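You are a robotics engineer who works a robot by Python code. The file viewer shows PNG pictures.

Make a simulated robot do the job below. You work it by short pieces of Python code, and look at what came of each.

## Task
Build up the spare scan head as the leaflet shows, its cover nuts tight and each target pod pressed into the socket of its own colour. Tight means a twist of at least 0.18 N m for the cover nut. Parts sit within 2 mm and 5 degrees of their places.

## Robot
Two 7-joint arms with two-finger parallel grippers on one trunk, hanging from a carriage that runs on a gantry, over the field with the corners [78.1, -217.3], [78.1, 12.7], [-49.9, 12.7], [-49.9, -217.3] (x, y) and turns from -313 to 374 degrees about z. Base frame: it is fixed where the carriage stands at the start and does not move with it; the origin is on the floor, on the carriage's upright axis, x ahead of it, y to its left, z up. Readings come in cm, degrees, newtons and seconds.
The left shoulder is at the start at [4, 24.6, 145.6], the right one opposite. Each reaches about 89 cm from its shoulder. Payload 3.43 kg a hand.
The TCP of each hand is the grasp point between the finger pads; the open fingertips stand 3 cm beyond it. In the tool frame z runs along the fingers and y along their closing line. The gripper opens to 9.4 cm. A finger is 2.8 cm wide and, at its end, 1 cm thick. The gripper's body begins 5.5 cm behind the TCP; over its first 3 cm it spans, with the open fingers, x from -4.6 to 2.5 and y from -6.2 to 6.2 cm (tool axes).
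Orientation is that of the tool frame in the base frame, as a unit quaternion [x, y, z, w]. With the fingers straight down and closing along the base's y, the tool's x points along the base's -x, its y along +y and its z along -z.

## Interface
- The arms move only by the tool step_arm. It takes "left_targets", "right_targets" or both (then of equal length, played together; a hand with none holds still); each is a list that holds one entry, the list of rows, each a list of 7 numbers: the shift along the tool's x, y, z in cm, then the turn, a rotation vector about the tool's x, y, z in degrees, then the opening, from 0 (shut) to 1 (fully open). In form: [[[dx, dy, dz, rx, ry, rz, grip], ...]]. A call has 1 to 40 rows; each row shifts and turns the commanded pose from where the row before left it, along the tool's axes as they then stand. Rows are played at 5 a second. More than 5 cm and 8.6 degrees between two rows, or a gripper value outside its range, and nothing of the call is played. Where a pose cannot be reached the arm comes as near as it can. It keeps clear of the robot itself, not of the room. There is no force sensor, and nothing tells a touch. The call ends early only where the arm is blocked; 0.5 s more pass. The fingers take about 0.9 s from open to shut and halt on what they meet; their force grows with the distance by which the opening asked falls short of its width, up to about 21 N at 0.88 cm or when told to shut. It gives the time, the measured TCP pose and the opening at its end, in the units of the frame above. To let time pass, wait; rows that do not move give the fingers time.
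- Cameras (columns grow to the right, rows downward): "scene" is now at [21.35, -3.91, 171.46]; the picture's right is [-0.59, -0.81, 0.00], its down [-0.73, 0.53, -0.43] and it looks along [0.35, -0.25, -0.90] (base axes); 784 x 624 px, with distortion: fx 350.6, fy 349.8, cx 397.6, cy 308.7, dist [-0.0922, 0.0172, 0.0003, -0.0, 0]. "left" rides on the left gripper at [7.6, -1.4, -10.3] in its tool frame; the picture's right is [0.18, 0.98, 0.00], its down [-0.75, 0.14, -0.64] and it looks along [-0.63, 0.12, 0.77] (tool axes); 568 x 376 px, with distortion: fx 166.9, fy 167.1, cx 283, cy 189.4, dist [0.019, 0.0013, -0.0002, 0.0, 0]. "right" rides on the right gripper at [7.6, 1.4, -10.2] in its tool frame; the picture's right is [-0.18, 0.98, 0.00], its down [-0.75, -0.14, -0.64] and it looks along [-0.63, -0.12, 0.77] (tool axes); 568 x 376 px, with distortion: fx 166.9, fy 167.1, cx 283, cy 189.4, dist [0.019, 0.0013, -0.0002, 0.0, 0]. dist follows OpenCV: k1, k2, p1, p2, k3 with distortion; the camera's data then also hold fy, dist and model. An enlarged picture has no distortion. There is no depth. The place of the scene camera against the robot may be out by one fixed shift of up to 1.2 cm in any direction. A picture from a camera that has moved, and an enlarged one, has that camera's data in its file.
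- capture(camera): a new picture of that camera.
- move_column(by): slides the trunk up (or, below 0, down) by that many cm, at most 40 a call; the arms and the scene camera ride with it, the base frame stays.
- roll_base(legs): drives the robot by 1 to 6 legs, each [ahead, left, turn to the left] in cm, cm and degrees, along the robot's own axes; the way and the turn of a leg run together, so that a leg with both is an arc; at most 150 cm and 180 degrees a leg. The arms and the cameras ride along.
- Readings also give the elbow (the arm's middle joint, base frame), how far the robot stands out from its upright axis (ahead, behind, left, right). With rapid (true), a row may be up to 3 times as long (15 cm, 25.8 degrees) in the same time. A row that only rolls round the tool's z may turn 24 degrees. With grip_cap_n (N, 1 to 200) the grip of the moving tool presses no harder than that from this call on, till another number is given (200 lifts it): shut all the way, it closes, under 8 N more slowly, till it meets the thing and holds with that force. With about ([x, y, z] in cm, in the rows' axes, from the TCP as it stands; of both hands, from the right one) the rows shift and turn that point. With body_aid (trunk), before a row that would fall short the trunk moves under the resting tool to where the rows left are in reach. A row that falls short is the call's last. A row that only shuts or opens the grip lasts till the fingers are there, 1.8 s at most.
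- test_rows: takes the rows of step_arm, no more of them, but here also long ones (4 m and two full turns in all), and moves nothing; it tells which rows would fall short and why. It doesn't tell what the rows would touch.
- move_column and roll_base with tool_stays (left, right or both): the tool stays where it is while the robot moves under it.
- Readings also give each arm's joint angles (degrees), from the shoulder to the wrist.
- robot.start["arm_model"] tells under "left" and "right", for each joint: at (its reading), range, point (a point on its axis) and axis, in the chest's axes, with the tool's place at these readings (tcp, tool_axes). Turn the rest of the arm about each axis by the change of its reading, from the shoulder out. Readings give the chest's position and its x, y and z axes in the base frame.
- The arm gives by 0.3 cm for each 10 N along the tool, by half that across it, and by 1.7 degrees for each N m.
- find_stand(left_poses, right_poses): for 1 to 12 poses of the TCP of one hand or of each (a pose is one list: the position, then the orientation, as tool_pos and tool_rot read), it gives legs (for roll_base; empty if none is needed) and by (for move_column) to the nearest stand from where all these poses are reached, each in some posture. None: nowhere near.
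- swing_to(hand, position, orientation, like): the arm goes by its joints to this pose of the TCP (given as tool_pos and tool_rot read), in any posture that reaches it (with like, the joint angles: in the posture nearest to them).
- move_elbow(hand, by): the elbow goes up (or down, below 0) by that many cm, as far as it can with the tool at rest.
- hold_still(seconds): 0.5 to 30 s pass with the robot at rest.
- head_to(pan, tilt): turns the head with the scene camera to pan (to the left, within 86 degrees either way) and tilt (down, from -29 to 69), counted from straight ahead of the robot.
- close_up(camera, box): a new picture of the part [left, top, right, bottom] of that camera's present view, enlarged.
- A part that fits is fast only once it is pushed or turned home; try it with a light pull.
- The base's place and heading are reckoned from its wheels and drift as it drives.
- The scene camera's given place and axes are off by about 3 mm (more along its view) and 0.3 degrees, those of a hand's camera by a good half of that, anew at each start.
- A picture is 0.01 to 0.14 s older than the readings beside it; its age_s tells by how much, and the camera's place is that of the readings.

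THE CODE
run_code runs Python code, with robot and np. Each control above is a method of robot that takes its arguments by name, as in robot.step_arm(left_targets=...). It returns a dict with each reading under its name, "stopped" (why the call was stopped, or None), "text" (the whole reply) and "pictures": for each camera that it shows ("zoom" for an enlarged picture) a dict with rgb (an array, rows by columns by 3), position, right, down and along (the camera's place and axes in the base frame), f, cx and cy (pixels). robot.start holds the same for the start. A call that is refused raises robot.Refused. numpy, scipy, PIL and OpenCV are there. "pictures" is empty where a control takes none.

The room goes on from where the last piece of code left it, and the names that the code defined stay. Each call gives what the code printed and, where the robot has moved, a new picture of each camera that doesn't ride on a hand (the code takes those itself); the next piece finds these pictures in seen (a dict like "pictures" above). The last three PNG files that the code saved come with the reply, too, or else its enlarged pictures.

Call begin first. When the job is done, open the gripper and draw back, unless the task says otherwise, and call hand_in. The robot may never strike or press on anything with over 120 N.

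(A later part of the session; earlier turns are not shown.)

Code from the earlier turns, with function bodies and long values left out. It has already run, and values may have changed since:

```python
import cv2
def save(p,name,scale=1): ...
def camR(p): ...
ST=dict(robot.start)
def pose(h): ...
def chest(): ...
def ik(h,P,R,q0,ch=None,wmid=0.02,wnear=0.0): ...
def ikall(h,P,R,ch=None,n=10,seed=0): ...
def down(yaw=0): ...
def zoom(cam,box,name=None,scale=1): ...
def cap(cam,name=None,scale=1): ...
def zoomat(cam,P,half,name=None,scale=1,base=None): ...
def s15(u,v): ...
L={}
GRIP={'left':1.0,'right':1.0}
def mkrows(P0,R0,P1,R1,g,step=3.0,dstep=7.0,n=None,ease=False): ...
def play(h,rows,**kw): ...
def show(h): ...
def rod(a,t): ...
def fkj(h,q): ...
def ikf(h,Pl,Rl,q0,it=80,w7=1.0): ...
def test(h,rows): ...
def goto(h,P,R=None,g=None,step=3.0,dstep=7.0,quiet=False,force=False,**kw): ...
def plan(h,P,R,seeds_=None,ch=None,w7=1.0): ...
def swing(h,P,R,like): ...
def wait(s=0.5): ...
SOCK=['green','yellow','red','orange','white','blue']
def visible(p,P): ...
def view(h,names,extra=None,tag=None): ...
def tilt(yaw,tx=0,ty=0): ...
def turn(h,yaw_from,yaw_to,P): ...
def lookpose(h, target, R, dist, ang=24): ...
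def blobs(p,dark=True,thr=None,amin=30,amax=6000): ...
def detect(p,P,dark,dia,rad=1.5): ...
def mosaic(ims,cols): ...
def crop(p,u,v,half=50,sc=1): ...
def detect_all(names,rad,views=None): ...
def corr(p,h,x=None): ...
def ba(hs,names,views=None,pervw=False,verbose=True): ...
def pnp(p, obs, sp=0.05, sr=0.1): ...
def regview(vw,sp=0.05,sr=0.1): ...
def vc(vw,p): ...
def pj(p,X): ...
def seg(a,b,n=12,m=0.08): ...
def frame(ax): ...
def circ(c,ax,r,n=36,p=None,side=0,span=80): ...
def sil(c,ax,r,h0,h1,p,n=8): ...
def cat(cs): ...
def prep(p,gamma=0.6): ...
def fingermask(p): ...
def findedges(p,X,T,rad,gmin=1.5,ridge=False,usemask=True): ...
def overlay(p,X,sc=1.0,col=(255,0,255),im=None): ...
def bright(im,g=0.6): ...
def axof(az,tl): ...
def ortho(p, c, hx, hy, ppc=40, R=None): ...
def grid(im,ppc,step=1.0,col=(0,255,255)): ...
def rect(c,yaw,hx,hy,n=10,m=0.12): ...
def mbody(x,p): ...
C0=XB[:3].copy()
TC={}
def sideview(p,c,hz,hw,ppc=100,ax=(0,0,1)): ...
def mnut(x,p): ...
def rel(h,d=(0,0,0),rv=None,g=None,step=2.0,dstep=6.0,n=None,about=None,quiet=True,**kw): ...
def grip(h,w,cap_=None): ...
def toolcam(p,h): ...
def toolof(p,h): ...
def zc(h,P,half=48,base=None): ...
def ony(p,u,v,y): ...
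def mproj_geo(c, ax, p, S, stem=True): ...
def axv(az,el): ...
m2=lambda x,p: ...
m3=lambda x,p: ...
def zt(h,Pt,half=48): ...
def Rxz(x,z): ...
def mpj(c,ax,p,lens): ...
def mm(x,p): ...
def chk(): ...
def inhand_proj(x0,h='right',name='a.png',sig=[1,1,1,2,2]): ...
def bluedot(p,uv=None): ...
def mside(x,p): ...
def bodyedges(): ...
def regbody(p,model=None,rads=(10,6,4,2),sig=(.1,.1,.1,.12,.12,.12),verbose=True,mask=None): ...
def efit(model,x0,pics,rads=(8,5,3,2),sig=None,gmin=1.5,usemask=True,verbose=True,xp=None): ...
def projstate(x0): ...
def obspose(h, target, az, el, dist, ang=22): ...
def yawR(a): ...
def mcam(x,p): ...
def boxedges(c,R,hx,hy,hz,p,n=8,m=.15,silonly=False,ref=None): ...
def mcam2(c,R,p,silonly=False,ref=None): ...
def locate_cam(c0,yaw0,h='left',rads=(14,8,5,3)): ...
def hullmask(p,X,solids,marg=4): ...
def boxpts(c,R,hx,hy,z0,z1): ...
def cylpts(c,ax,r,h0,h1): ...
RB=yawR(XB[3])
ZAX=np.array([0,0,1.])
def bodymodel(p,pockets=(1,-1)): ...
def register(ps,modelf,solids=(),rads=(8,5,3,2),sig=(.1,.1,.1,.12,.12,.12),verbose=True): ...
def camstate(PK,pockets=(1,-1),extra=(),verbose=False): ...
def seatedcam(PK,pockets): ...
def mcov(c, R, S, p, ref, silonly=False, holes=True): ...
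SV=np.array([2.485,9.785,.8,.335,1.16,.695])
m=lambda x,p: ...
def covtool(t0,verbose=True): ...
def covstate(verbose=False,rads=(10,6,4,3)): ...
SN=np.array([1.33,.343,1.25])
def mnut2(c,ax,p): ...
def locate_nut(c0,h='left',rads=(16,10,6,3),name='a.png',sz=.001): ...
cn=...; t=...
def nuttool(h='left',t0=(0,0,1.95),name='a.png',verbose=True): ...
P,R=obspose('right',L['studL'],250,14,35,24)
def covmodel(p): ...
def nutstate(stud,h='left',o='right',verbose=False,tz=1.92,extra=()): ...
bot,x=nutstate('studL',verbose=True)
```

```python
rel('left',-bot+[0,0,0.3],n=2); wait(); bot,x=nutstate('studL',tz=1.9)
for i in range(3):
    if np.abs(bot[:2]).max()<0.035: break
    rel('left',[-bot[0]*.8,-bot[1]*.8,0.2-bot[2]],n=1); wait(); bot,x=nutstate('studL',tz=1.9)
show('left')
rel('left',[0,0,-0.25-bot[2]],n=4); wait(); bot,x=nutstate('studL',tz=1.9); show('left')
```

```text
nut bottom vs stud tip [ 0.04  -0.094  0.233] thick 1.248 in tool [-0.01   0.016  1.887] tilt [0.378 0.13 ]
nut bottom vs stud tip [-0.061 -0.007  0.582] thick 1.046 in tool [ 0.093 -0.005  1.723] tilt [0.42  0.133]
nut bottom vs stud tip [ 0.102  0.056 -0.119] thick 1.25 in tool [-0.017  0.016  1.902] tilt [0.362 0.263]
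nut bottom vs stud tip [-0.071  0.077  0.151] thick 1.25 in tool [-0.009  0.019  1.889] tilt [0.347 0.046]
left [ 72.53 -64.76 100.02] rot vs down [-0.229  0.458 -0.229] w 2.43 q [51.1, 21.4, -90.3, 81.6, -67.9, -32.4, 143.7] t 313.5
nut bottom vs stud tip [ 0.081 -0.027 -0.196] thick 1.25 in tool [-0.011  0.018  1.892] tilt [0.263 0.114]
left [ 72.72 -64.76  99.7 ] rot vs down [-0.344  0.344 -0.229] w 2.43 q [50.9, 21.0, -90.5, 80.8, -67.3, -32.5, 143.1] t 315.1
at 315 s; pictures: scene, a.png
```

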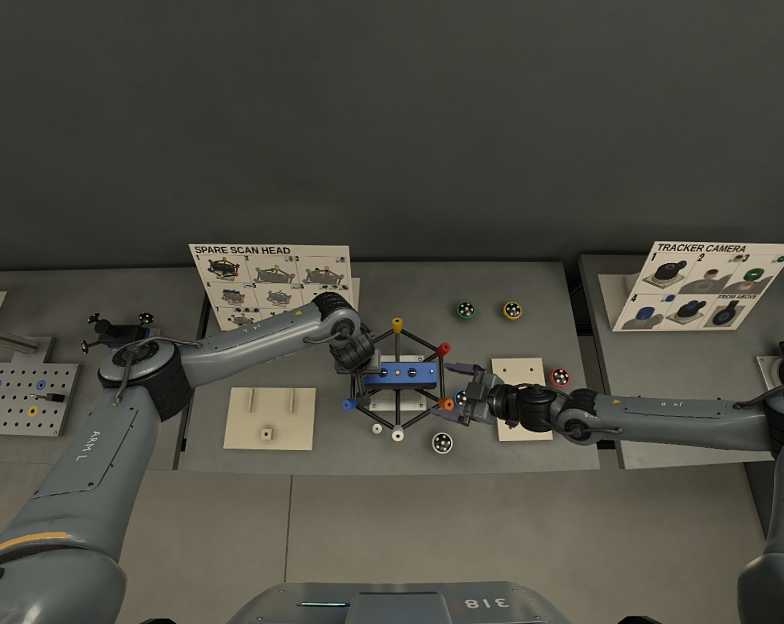

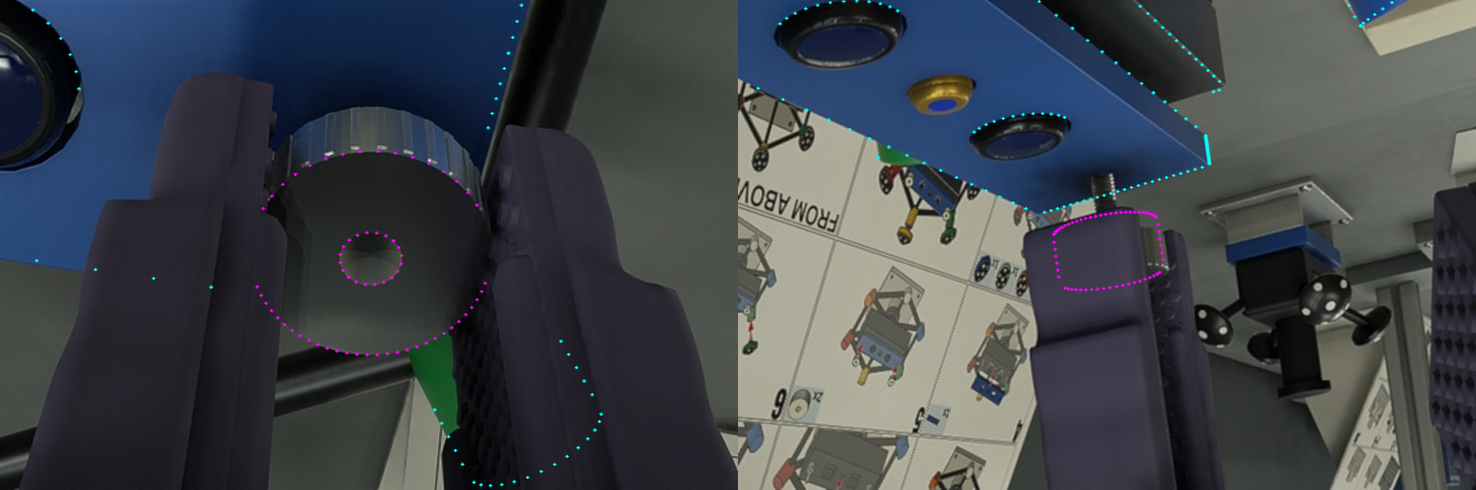

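```python
def handpose(h,S,extra=(),verbose=False):
    P,R=pose(h); g=P+R.apply([0,0,1.9]); sol=[cylpts(g,ZAX,1.45,-1.35,.1)]+list(extra)
    b=cap(h); pl,Xl=register([zc(h,g,48,b),zc(h,g,110,b)]+[zc(h,L[n],48,b) for n in SOCK if visible(b,L[n])],covmodel,sol,verbose=verbose,rads=(10,6,4,2))
    P,R=toolof(pl[0],h); return P,R,pl
def nutrep(stud,h='left',t0=(0,0,1.9),extra=()):
    P,R,pl=handpose(h,L[stud],extra); z=toolcam(pl[0],h)
    m=lambda x,p: mnut2(x[:3],np.array([0,0,-1.]),p)
    x=efit(m,t0,[z],rads=(12,8,5,3),sig=[1,1,1],verbose=False)
    top=P+R.apply(x); xx=R.apply([-1,0,0])
    print('nut top-stud tip',top-L[stud],'gap to cover',round(top[2]-1.25-C0[2]-1.8,3),'in tool',x,'TCP',P-L[stud],'yaw',round(np.degrees(np.arctan2(xx[1],xx[0])),2),'j7',ST[h+'_joint angles'][6])
    zo=zc('right' if h=='left' else 'left',L[stud])
    save(np.hstack([overlay(z,m(x,z)[0]),zo['rgb']]),'a.png',1.3); return top-L[stud],x
rel('left',[-0.04,0.01,-0.3],n=3); wait(); d,t=nutrep('studL')
rel('left',[0,0,-0.3],n=3); wait(); d,t=nutrep('studL')
```

```text
nut top-stud tip [ 0.088 -0.017  0.735] gap to cover 0.929 in tool [-0.018  0.019  1.904] TCP [ 0.078 -0.032  2.64 ] yaw -0.18 j7 142.6
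nut top-stud tip [ 0.097 -0.02   0.439] gap to cover 0.633 in tool [-0.006  0.016  1.879] TCP [ 0.1   -0.034  2.317] yaw -0.2 j7 142.2
at 318 s; pictures: scene, a.png
```

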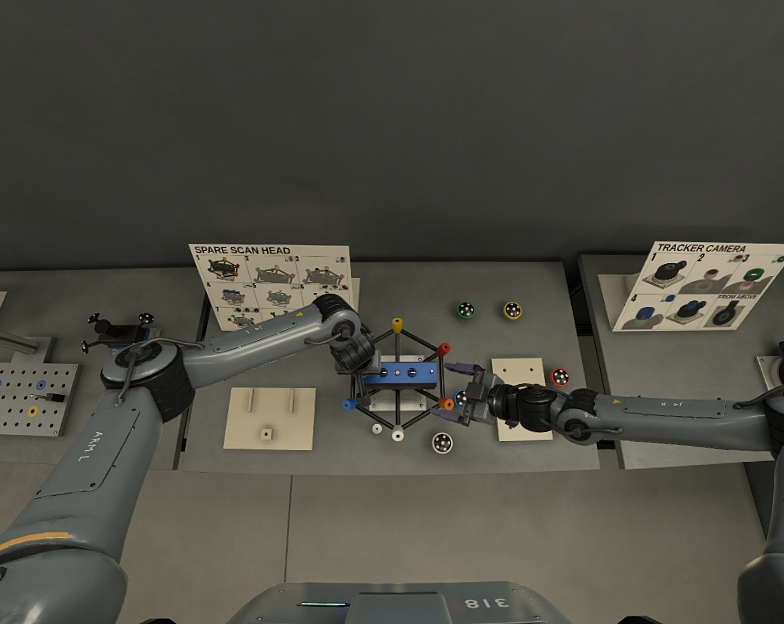

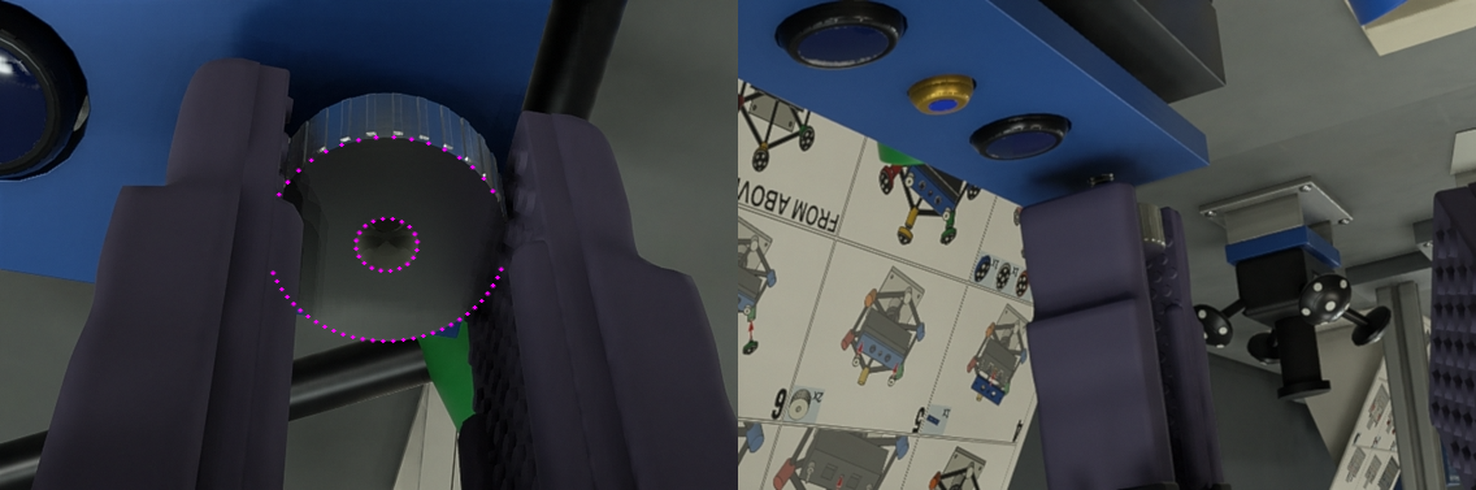

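```python
rel('left',[-0.08,0.01,-0.25],n=3); wait(); d,t=nutrep('studL')
rel('left',[0,0,-0.2],n=3); wait(); d,t=nutrep('studL')
```

```text
nut top-stud tip [ 0.134 -0.014  0.28 ] gap to cover 0.474 in tool [-0.025  0.017  1.913] TCP [ 0.115 -0.028  2.193] yaw -0.19 j7 141.9
nut top-stud tip [ 0.124 -0.016  0.291] gap to cover 0.485 in tool [-0.015  0.013  1.898] TCP [ 0.115 -0.026  2.189] yaw -0.14 j7 142.7
at 321 s; pictures: scene, a.png
```

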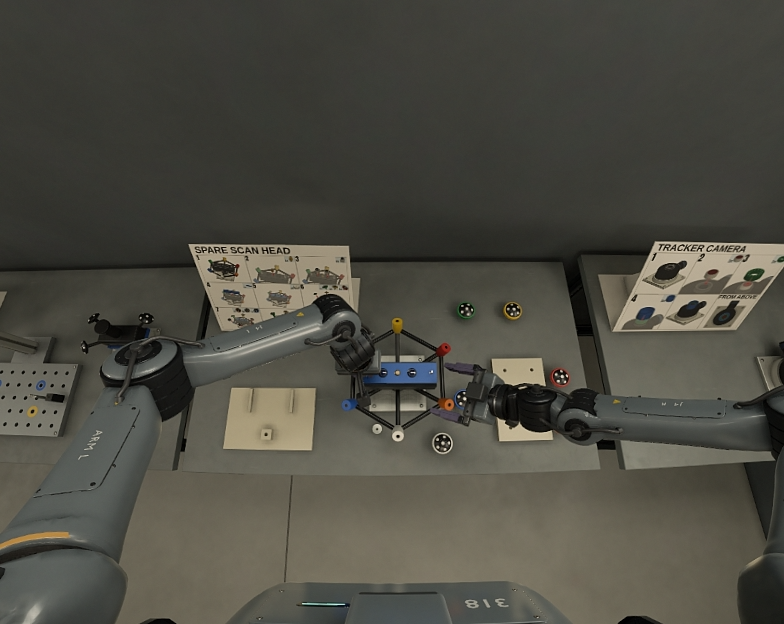

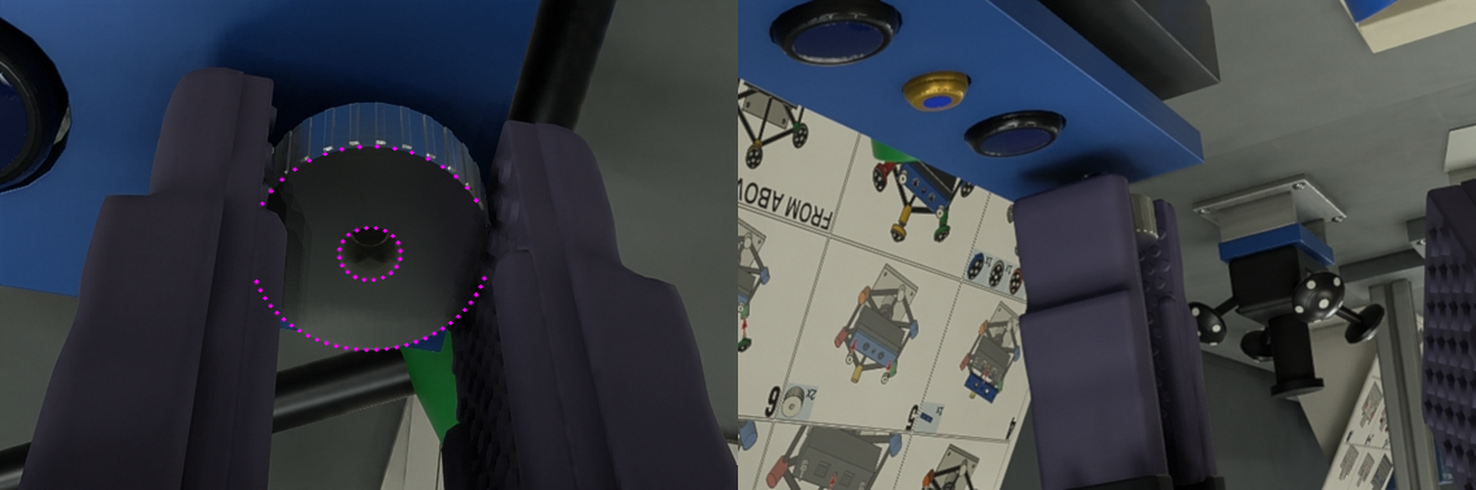

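```python
def spin(h,deg,dz=0.0,per=15.0,g=None):
    n=int(np.ceil(abs(deg)/per)); g=GRIP[h] if g is None else g
    return play(h,[[0,0,dz/n,0,0,deg/n,g]]*n)
rel('left',[-0.05,0.0,0.12],n=1); wait(); d,t=nutrep('studL')
spin('left',90,0,8); wait(); d,t=nutrep('studL'); show('left')
```

```text
nut top-stud tip [ 0.13  -0.018  0.287] gap to cover 0.482 in tool [-0.022  0.017  1.909] TCP [ 0.112 -0.032  2.196] yaw -0.15 j7 142.7
nut top-stud tip [-0.004 -0.258  0.223] gap to cover 0.418 in tool [-0.076  0.026  1.956] TCP [-0.029 -0.185  2.179] yaw -89.59 j7 64.1
left [ 72.68 -64.96  98.86] rot vs down [ -0.382  -0.254 -89.675] w 2.43 q [63.9, 17.4, -112.7, 82.4, -55.9, -20.4, 64.1] t 324.7
at 325 s; pictures: scene, a.png
```

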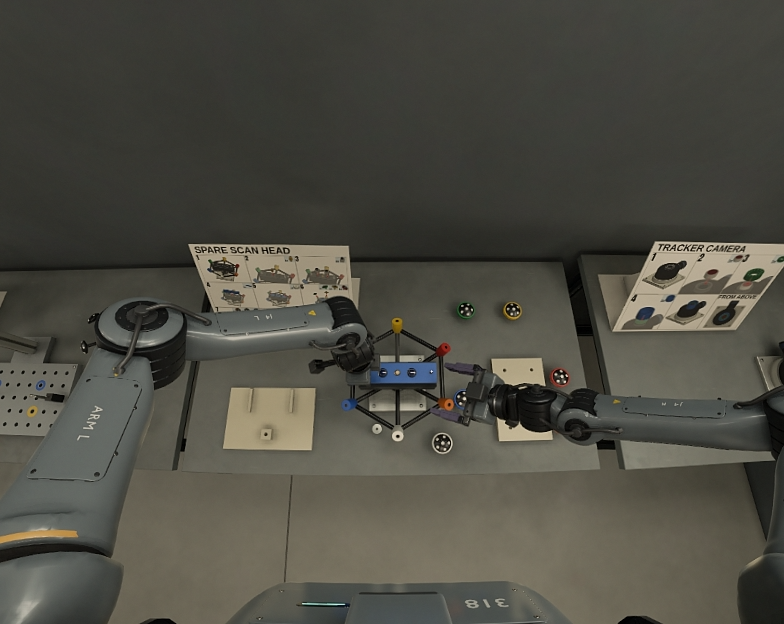

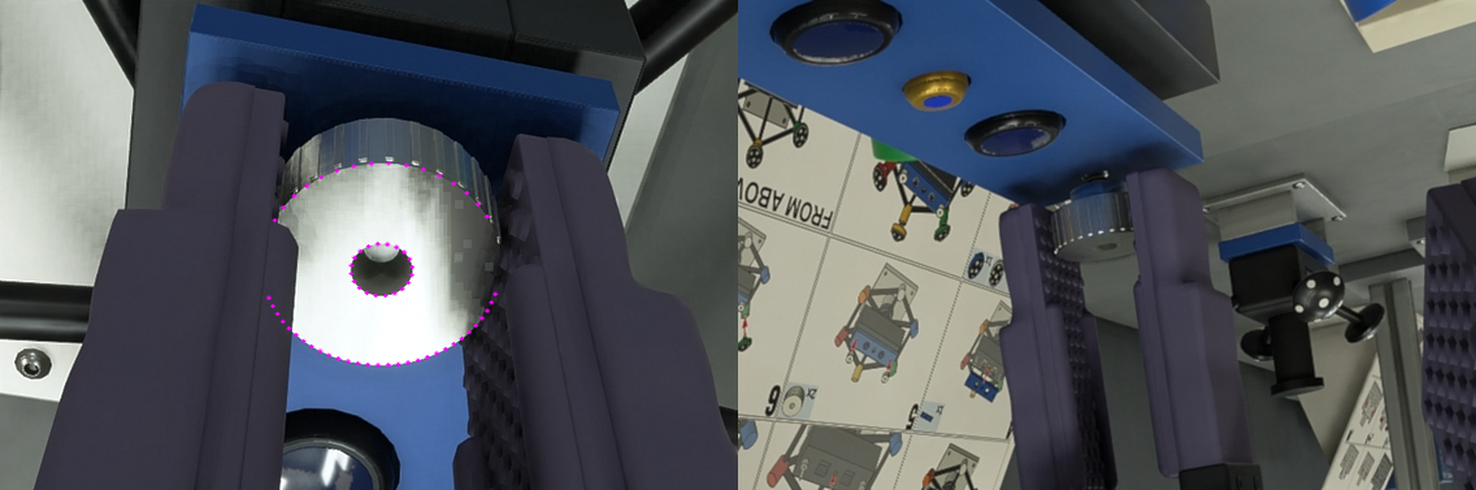

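```python
bot,x=nutstate('studL',tz=1.92,verbose=True)
pr_,Xr=register([zc('right',L['studL']),zc('right',C0)],covmodel,[cylpts(x[:3],ZAX,1.45,-1.35,.1)])
save(grid(bright(sideview(pr_[0],L['studL'],2.5,2.5,150)),150,.5),'b.png')
```

```text
fit [-0.226  0.123 -0.057  0.621  0.221 -0.05 ] sd [0.007 0.011 0.006 0.033 0.02  0.021] n 304 inl 0.79 med 0.47
fit [-0.121 -0.057  0.129 -0.087  0.37   0.155] sd [0.022 0.035 0.022 0.056 0.042 0.071] n 227 inl 0.83 med 0.24
fit [ 72.551 -65.049  97.198   1.265] sd [0.005 0.008 0.011 0.018] n 80 inl 0.71 med 0.66
nut bottom vs stud tip [-0.03  -0.138 -0.867] thick 1.265 in tool [0.044 0.002 1.781] tilt [ 0.015 -0.055]
fit [-0.122 -0.058  0.129 -0.087  0.371  0.156] sd [0.022 0.035 0.022 0.055 0.042 0.071] n 227 inl 0.82 med 0.23
at 325 s; pictures: a.png, b.png
```

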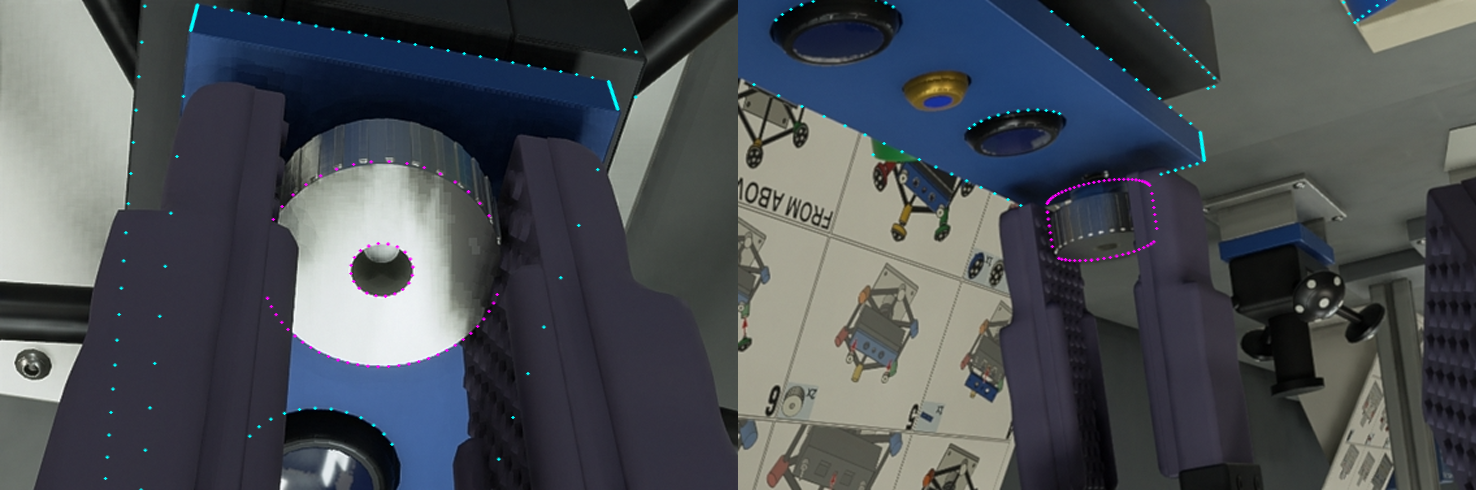

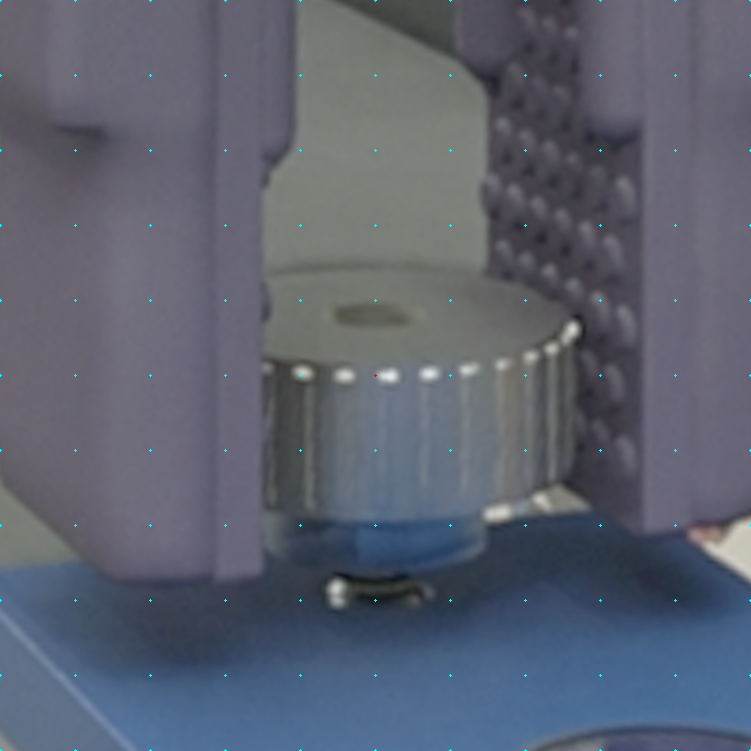

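```python
def sidenut(stud,o='right',h='left',name=None,z0=None):
    S=L[stud]; sol=[cylpts(S,ZAX,3.2,-1.4,8)]
    b=cap(o); pr_,Xr=register([zc(o,S,48,b),zc(o,C0,48,b)],covmodel,sol,verbose=False)
    im=bright(sideview(pr_[0],S,2.0,2.5,120))
    return grid(im,120,.5)
SN_=[sidenut('studL')]
spin('left',180,0.1,10); wait(); show('left')
SN_.append(sidenut('studL')); xn=nuttool(name='b.png')
save(np.hstack(SN_),'a.png')
```

```text
left [ 72.57 -64.69  98.81] rot vs down [ 0.127  0.127 90.   ] w 2.43 q [72.3, 12.3, -127.0, 84.0, -47.9, -13.2, -107.4] t 329.1
fit [-0.064  0.02   1.919  0.208  0.177] sd [0.039 0.009 0.063 0.583 0.457] n 59 inl 0.9 med 0.11
at 329 s; pictures: scene, b.png, a.png
```

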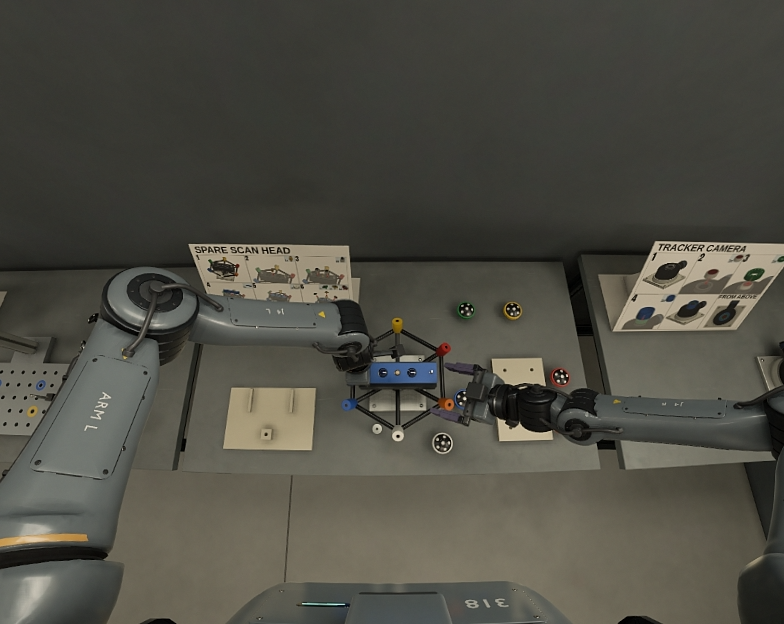

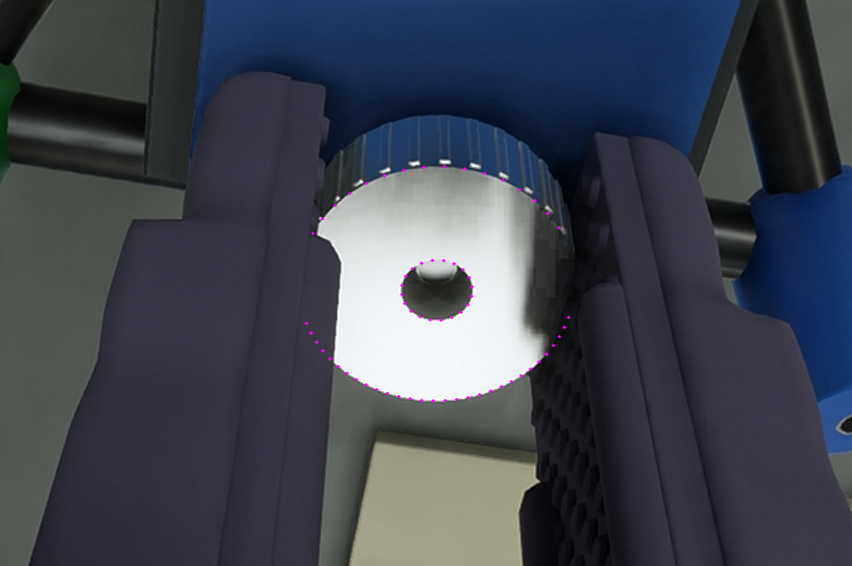

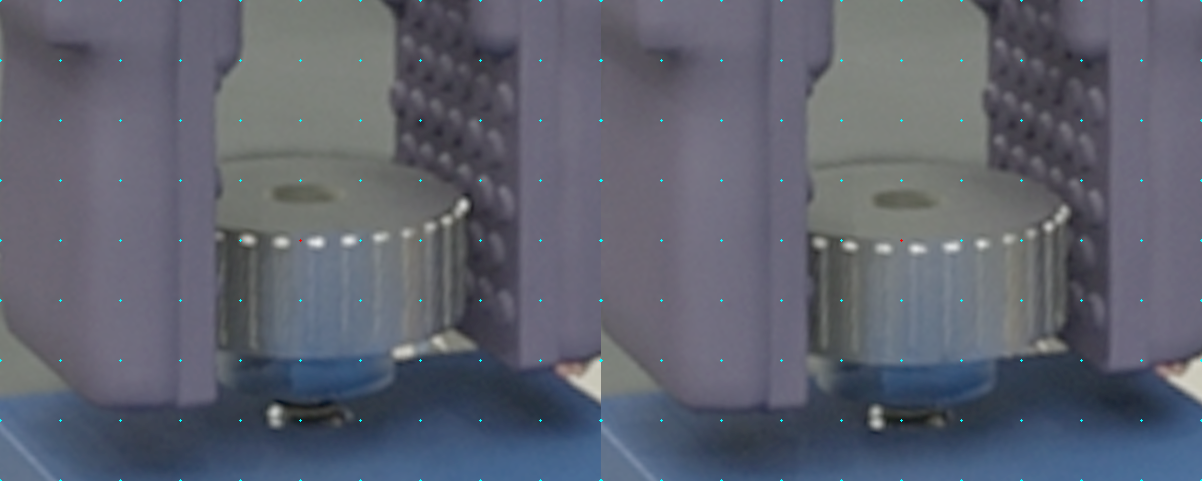

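```python
def j7(h): return ST[h+'_joint angles'][6]
def nutz(stud,o='right',z0=0.3,ret=False):
    S=L[stud]; sol=[cylpts(S,ZAX,4.0,-1.4,8)]
    b=cap(o); pr_,Xr=register([zc(o,S,48,b),zc(o,C0,48,b)],covmodel,sol,verbose=False); p=pr_[0]
    m=lambda x,p: cat([circ(x,ZAX,1.33,24,p,-1,60),circ(x,ZAX,.343,16)])
    x=efit(m,S+[0,0,z0],[p],rads=(6,4,2),sig=[.03,.03,1],gmin=.8,verbose=False)
    print('nut top above cover',round(x[2]-C0[2]-1.8,3),x-S)
    return x[2]-S[2],grid(bright(sideview(p,S,2.0,2.0,100)),100,.5)
def stroke(h,stud,deg=None,follow=0.1,zt_=98.8):
    grip(h,4.2)
    P,R=pose(h); rel(h,[0,0,zt_-P[2]],n=1)
    spin(h,-(150-j7(h))/0.95,0,20); wait(); show(h)
    grip(h,0,7); grip(h,0,200)
    deg=deg or 320
    spin(h,deg,follow*deg/360,12); wait(); show(h)
spin('left',45,0.0,10); wait(); show('left')
grip('left',4.2); wait(); show('left'); zn,im=nutz('studL'); ims=[im]
stroke('left','studL'); grip('left',4.2); zn,im=nutz('studL',z0=zn-.09); ims.append(im)
stroke('left','studL'); grip('left',4.2); zn,im=nutz('studL',z0=zn-.09); ims.append(im)
save(np.hstack(ims),'a.png')
```

```text
left [ 72.65 -64.79  98.81] rot vs down [ 0.    -0.118 45.284] w 2.43 q [74.5, 10.3, -131.0, 84.3, -45.2, -11.3, -149.4] t 331.0
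width 4.23
left [ 72.48 -64.85  98.55] rot vs down [-0.235  0.353 45.028] w 4.23 q [74.2, 10.4, -131.2, 84.2, -44.6, -11.2, -150.0] t 332.4
nut top above cover 1.796 [-0.025  0.009  0.351]
width 4.23
left [ 72.45 -64.73  98.85] rot vs down [-0.229  0.229  0.344] w 4.23 q [27.9, 16.9, -53.8, 76.9, -77.0, -56.6, 123.2] t 337.3
width 2.54
width 2.53
left [ 72.47 -64.98  98.79] rot vs down [-0.234  0.468 40.24 ] w 2.53 q [74.4, 10.5, -131.1, 84.2, -44.7, -10.8, -154.8] t 345.8
width 4.2
nut top above cover 1.696 [-0.016  0.006  0.252]
width 4.2
left [ 72.42 -64.8   98.68] rot vs down [-0.229  0.344  0.917] w 4.2 q [28.0, 16.7, -53.8, 76.5, -77.1, -56.7, 123.9] t 351.8
width 2.53
width 2.45
left [ 72.49 -64.95  98.69] rot vs down [-0.234  0.468 40.857] w 2.46 q [74.0, 10.8, -130.4, 84.1, -45.2, -11.2, -154.7] t 360.5
width 4.26
nut top above cover 1.603 [-0.017  0.006  0.159]
at 361 s; pictures: scene, a.png
```

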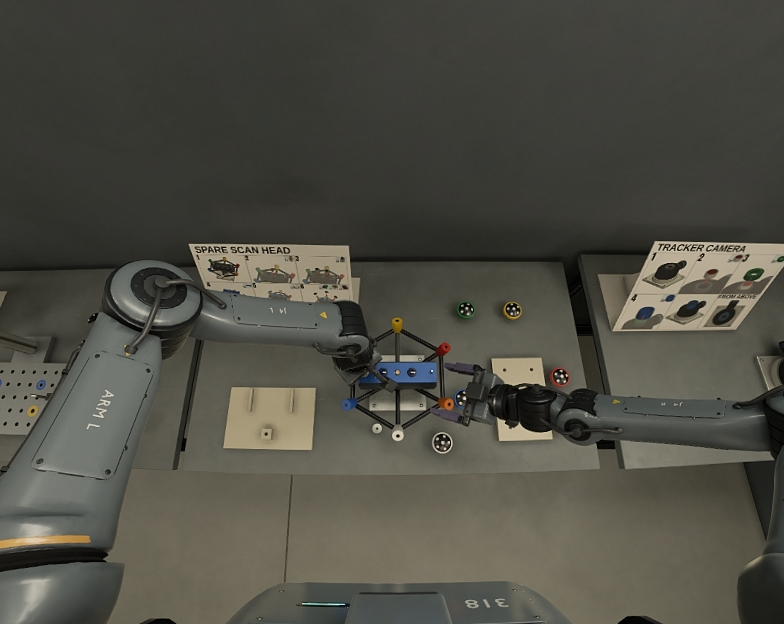

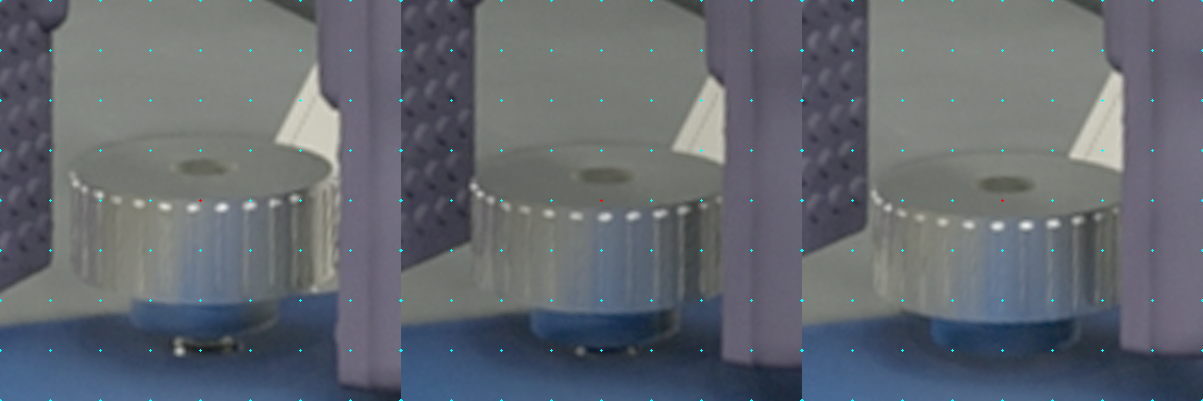

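```python
stroke('left','studL'); grip('left',4.2); zn,im=nutz('studL',z0=zn-.09); ims=[im]
def yawof(h):
    p=corr(cap(h),h); P,R=toolof(p,h); xx=R.apply([-1,0,0]); return np.degrees(np.arctan2(xx[1],xx[0]))
def knurl(h,t0):
    z=toolcam(zt(h,t0),h); m=lambda x,p: mnut2(x[:3],np.array([0,0,-1.]),p)
    x=efit(m,t0,[z],rads=(14,8,5,3),sig=[1,1,.1],verbose=False)
    a=np.radians(np.linspace(-60,60,481)); zz=np.linspace(-.05,.55,24)
    Q=np.array([[x[0]+1.35*np.cos(t),x[1]+1.35*np.sin(t),x[2]+k] for k in zz for t in a])
    uv=pj(z,Q).astype(np.float32).reshape(len(zz),len(a),2)
    return cv2.remap(np.ascontiguousarray(z['rgb']),uv[...,0],uv[...,1],cv2.INTER_CUBIC),x
def watchstroke(h,stud,n=10,step=32,follow=0.1,zt_=98.75,regrip=True):
    if regrip:
        grip(h,4.2); P,R=pose(h); rel(h,[0,0,zt_-P[2]],n=1)
        spin(h,-(150-j7(h))/0.95,0,20); wait(); grip(h,0,7); grip(h,0,200)
    y0=yawof(h); t0=np.array([0,0,pose(h)[0][2]-L[stud][2]-zn]); st,t0=knurl(h,t0); strips=[st]
    for i in range(1,n+1):
        if j7(h)-step<-168: break
        r=spin(h,step,follow*step/360,8); wait(); st,t0=knurl(h,t0); strips.append(st)
        lag=(yawof(h)-y0+step*i+180)%360-180
        print(i*step,'lag %.2f'%lag,'w',ST[h+'_gripper_width'],'nut in tool',t0,'z',pose(h)[0][2],'j7',j7(h))
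        if r['stopped'] or lag>3: break
    save(bright(np.vstack(strips)),'b.png',2)
watchstroke('left','studL')
grip('left',4.2); zn,im=nutz('studL',z0=zn-.09); ims.append(im)
save(np.hstack(ims),'a.png')
```

```text
width 4.26
left [ 72.48 -64.95  98.69] rot vs down [-0.229  0.344  1.719] w 4.26 q [27.3, 16.3, -52.6, 76.4, -76.9, -57.6, 123.5] t 366.4
width 2.53
width 2.49
left [ 72.59 -64.87  98.66] rot vs down [-0.234  0.234 41.474] w 2.48 q [74.1, 10.8, -130.5, 84.2, -45.2, -11.4, -154.1] t 375.1
width 4.18
nut top above cover 1.514 [-0.015  0.006  0.07 ]
width 4.18
width 2.56
width 2.53
32 lag -0.18 w 2.53 nut in tool [-0.29   0.015  2.218] z 99.0 j7 96.8
64 lag -0.11 w 2.53 nut in tool [-0.3    0.02   2.235] z 98.99 j7 68.7
96 lag -0.06 w 2.53 nut in tool [-0.306  0.024  2.262] z 98.93 j7 40.3
128 lag 0.01 w 2.53 nut in tool [-0.311  0.025  2.287] z 98.86 j7 12.3
160 lag 0.44 w 2.53 nut in tool [-0.303  0.021  2.285] z 98.79 j7 -15.6
192 lag 0.10 w 2.46 nut in tool [-0.057  0.029  2.328] z 98.87 j7 -44.2
224 lag 0.06 w 2.46 nut in tool [-0.007  0.021  2.293] z 98.9 j7 -72.3
256 lag 0.19 w 2.44 nut in tool [-0.022  0.019  2.326] z 98.84 j7 -99.4
288 lag -0.11 w 2.46 nut in tool [-0.163  0.015  2.389] z 98.92 j7 -127.1
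320 lag -0.13 w 2.46 nut in tool [-0.297  0.018  2.468] z 99.07 j7 -153.9
width 4.17
nut top above cover 1.489 [-0.017  0.005  0.044]
at 402 s; pictures: scene, b.png, a.png
```

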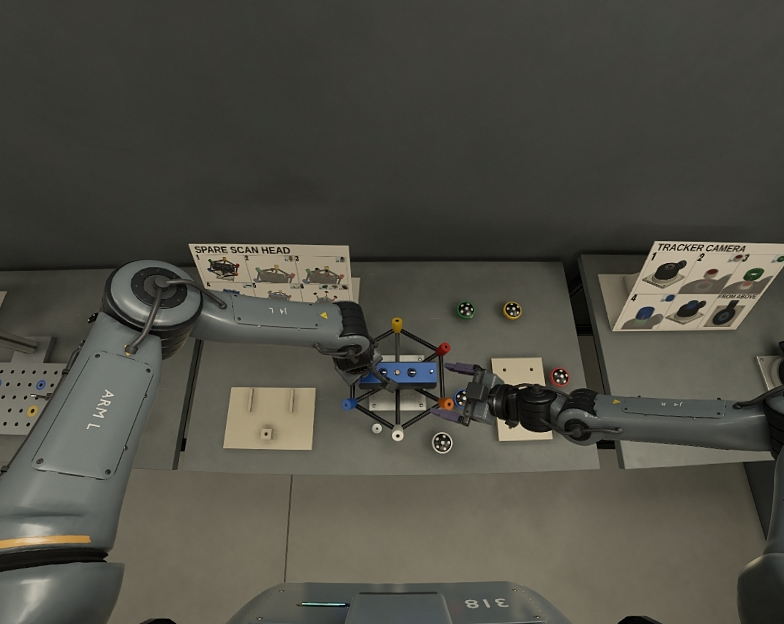

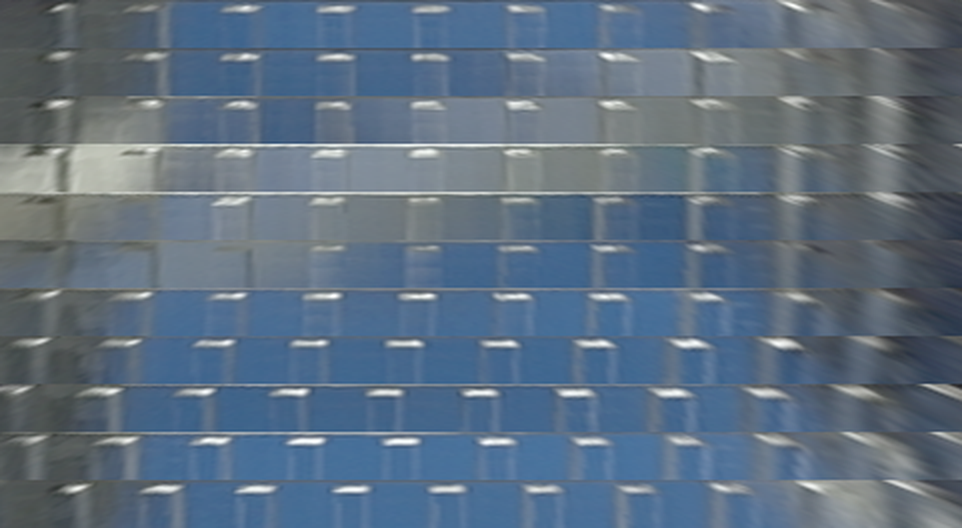

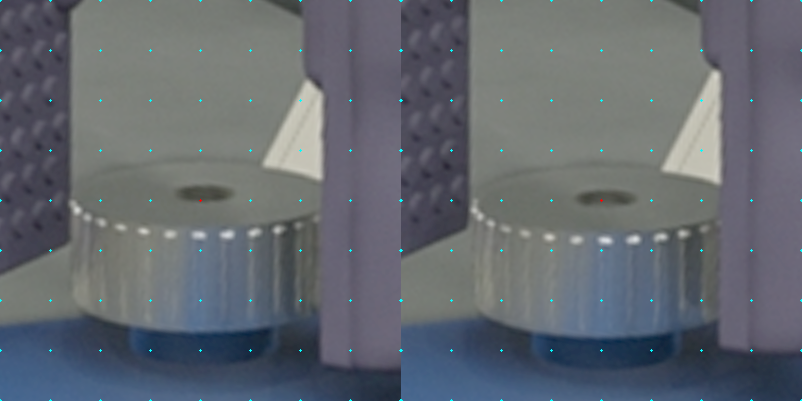

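```python
def handmask(p,h,X):
    P,R=toolof(p,h); Q=R.inv().apply(X-P); c=TC[h][0]; s=(-5.3-c[2])/(Q[:,2]-c[2]); I=c+(Q-c)*s[:,None]
    return ~((I[:,0]<2.9)&(np.abs(I[:,1])<6.8)|(Q[:,2]<-5))
def covmodel_h(h):
    def f(p):
        X,T=covmodel(p); k=handmask(p,h,X); return X[k],T[k]
    return f
def vpose(h,extra=(),verbose=False,mk=None):
    P,R=pose(h); sol=[cylpts(L[n],ZAX,1.5,-1.5,.6) for n in('studL','studR')]+list(extra); g=P+R.apply([0,0,2])
    b=cap(h); cb=corr(b,h)
    ps=[zc(h,g,48,b),zc(h,g+R.apply([3,0,0]),110,b)]+[zc(h,L[n],48,b) for n in SOCK if visible(b,L[n]) and handmask(cb,h,L[n][None])[0]]
    pl,Xl=register(ps,mk or covmodel_h(h),sol,verbose=verbose,rads=(10,6,4,2))
    P,R=toolof(pl[0],h); xx=R.apply([-1,0,0]); return P,R,np.degrees(np.arctan2(xx[1],xx[0])),pl,Xl
def centre_on_nut(h,stud,tz=2.0):
    for i in range(3):
        P,R=pose(h); t0=R.inv().apply(L[stud]+[0,0,zn]-P); z=toolcam(zt(h,t0),h); m=lambda x,p: mnut2(x[:3],np.array([0,0,-1.]),p)
        x=efit(m,t0,[z],rads=(20,14,8,5,3),sig=[1,1,.1],verbose=False); print('nut in tool',x)
        if np.abs(x[:2]).max()<.06 and abs(x[2]-tz)<.12: break
        rel(h,R.apply(x-[0,0,tz])*.9,n=1); wait()
    return x
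spin('left',-150,0,20); wait(); show('left')
centre_on_nut('left','studL')
P,R,y0,pl,Xl=vpose('left',verbose=True); print(P-L['studL'],y0,yawof('left'))
save(mosaic([overlay(p,Xl) for p in pl[:4]],2),'a.png')
rec=[]
for i in range(1,9):
    spin('left',2,0,2); wait(); P,R,y,_,_=vpose('left'); rec.append((y-y0+2*i+180)%360-180); print(i*2,'free lag %.3f'%rec[-1],P-L['studL'])
```

```text
left [ 72.4  -64.83  98.87] rot vs down [  -0.509   -0.34  -168.977] w 4.17 q [51.9, 20.7, -93.4, 80.2, -65.0, -31.1, -25.4] t 404.5
nut in tool [0.004 0.046 2.31 ]
nut in tool [0.012 0.033 2.099]
fit [ 0.082  0.069  0.142 -0.015 -0.115 -0.206] sd [0.017 0.028 0.026 0.09  0.051 0.037] n 181 inl 0.76 med 0.5
[-0.179 -0.232  1.832] -168.83665751351379 -168.92092347520318
2 free lag 0.226 [-0.138 -0.117  1.928]
4 free lag 0.212 [-0.129 -0.12   1.93 ]
6 free lag 0.201 [-0.137 -0.13   1.919]
8 free lag 0.209 [-0.157 -0.138  1.892]
10 free lag 0.185 [-0.126 -0.122  1.822]
12 free lag 0.160 [-0.015 -0.122  1.933]
14 free lag 0.164 [-0.014 -0.135  1.924]
16 free lag 0.158 [-0.081 -0.145  1.927]
at 413 s; pictures: scene, a.png
```

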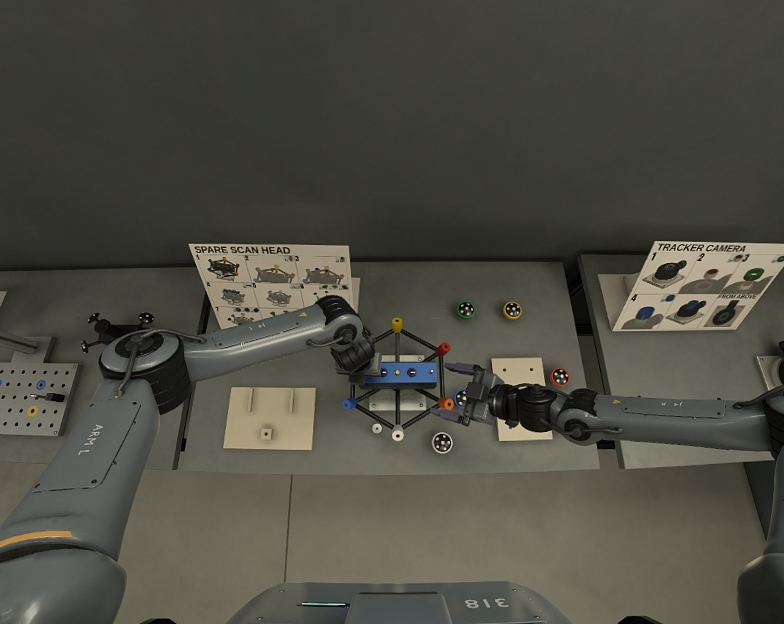

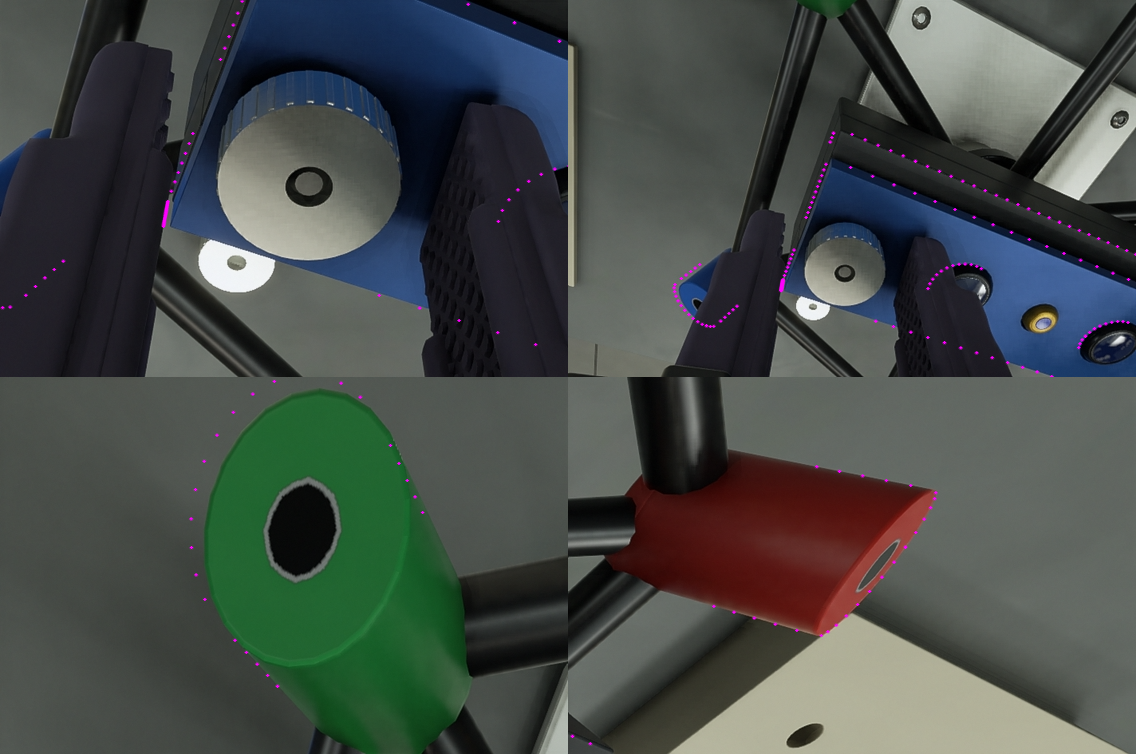

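```python
def sockobs(h,b,rad=0.8):
    cb=corr(b,h); ps=[]; ob=[]
    for n in SOCK:
        if n in DONE: continue
        if visible(b,L[n]) and handmask(cb,h,L[n][None])[0]:
            p=zc(h,L[n],48,b); ps.append(p)
            bl=blobs(p,True,85,30,20000); uv=pj(p,L[n][None])[0]; s=p['f']/((L[n]-p['position'])@camR(p)[:,2])
            bl=[q for q in bl if np.hypot(q[0]-uv[0],q[1]-uv[1])<rad*s and .55*s<max(q[2:4])<1.6*s and min(q[2:4])>.15*max(q[2:4])]
            if bl: q=min(bl,key=lambda q:np.hypot(q[0]-uv[0],q[1]-uv[1])); ob.append((L[n],p,q[0],q[1]))
    return ps,ob
DONE=set()
def vpose(h,extra=(),verbose=False,mk=None):
    P,R=pose(h); sol=[cylpts(L[n],ZAX,1.5,-1.5,.6) for n in('studL','studR')]+list(extra); g=P+R.apply([0,0,2])
    b=cap(h); ps,ob=sockobs(h,b)
    ps=[zc(h,g,48,b),zc(h,g+R.apply([3,0,0]),110,b)]+ps
    if ob:
        dx=pnp(ps[0],ob,.1,.1); ps=[corr(p,None,dx) for p in ps]
    pl,Xl=register(ps,mk or covmodel_h(h),sol,verbose=verbose,rads=(6,4,2))
    P,R=toolof(pl[0],h); xx=R.apply([-1,0,0]); return P,R,np.degrees(np.arctan2(xx[1],xx[0])),pl,Xl
def phase(strip):
    g=strip.astype(float).mean(2)[1:6,100:380].mean(0); a=np.linspace(-60,60,481)[100:380]; g=(g-g.mean())*np.hanning(len(g))
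    return np.degrees(np.angle((g*np.exp(1j*np.radians(a*30))).sum()))/30
def twist(h,stud,n,step,y0=None,acc=0):
    t0=centre0.copy(); strips=[]
    if y0 is None: y0=vpose(h)[2]
    for i in range(1,n+1):
        spin(h,step,0,step); wait(); P,R,y,_,_=vpose(h); acc+=step; st,t0=knurl(h,t0); strips.append(st)
        print(acc,'lag %.3f'%((y-y0+acc+180)%360-180),'knurl %.1f'%phase(st),'w',ST[h+'_gripper_width'],'nut',t0,'tcp',P-L[stud])
    save(bright(np.vstack(strips)),'b.png',2); return y0,acc
P,R,y0,pl,Xl=vpose('left',verbose=True); print(P-L['studL'],y0,yawof('left'))
save(mosaic([overlay(p,Xl) for p in pl[:4]],2),'a.png')
centre0=np.array([0,0,2.05])
y0,acc=twist('left','studL',3,2,y0)
grip('left',0,7); grip('left',0,200); wait(); print('closed lag',(vpose('left')[2]-y0+acc+180)%360-180)
y0,acc=twist('left','studL',14,2,y0,acc)
```

```text
fit [ 0.118 -0.021 -0.029 -0.105 -0.123 -0.116] sd [0.011 0.012 0.014 0.034 0.032 0.021] n 180 inl 0.81 med 0.37
[-0.077 -0.145  1.936] 175.30850603886265 175.3637716210799
2 lag 0.063 knurl -4.0 w 4.17 nut [-0.067 -0.035  2.117] tcp [-0.105 -0.145  1.907]
4 lag -0.124 knurl -6.0 w 4.17 nut [-0.069 -0.044  2.118] tcp [-0.101 -0.147  1.903]
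6 lag -0.135 knurl 4.0 w 4.17 nut [-0.063 -0.034  2.117] tcp [-0.124 -0.128  1.894]
width 2.57
width 2.5
closed lag 0.013900854810003693
8 lag 0.189 knurl 2.3 w 2.5 nut [-0.04   0.019  2.083] tcp [-0.099 -0.061  1.962]
10 lag 0.277 knurl 0.5 w 2.5 nut [-0.062  0.026  2.116] tcp [-0.095 -0.062  1.961]
12 lag 0.095 knurl -1.8 w 2.49 nut [-0.036  0.019  2.054] tcp [-0.085 -0.056  1.953]
14 lag 0.070 knurl -3.7 w 2.46 nut [-0.055  0.022  2.088] tcp [-0.095 -0.056  1.957]
16 lag 0.026 knurl -5.6 w 2.45 nut [0.003 0.019 2.056] tcp [-0.116 -0.031  1.961]
18 lag 0.102 knurl 4.8 w 2.45 nut [-0.024  0.023  2.092] tcp [-0.13  -0.011  1.941]
20 lag 0.057 knurl 3.0 w 2.43 nut [-0.03   0.021  2.07 ] tcp [-0.104  0.01   1.923]
22 lag 0.252 knurl 1.7 w 2.47 nut [-0.055  0.018  2.072] tcp [-0.087 -0.001  1.922]
24 lag 0.243 knurl 0.3 w 2.44 nut [-0.053  0.024  2.089] tcp [-0.101  0.025  1.908]
26 lag 0.126 knurl -0.4 w 2.44 nut [-0.038  0.021  2.061] tcp [-0.096  0.05   1.891]
28 lag 0.354 knurl -0.7 w 2.49 nut [-0.028  0.02   2.047] tcp [-0.102  0.032  1.904]
30 lag 0.379 knurl -1.1 w 2.49 nut [-0.003  0.014  2.012] tcp [-0.105  0.055  1.894]
32 lag 0.100 knurl -2.6 w 2.5 nut [-0.01   0.019  2.034] tcp [-0.111  0.066  1.884]
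34 lag 0.373 knurl -3.9 w 2.48 nut [-0.016  0.02   2.061] tcp [-0.12   0.076  1.873]
at 432 s; pictures: scene, a.png, b.png
```

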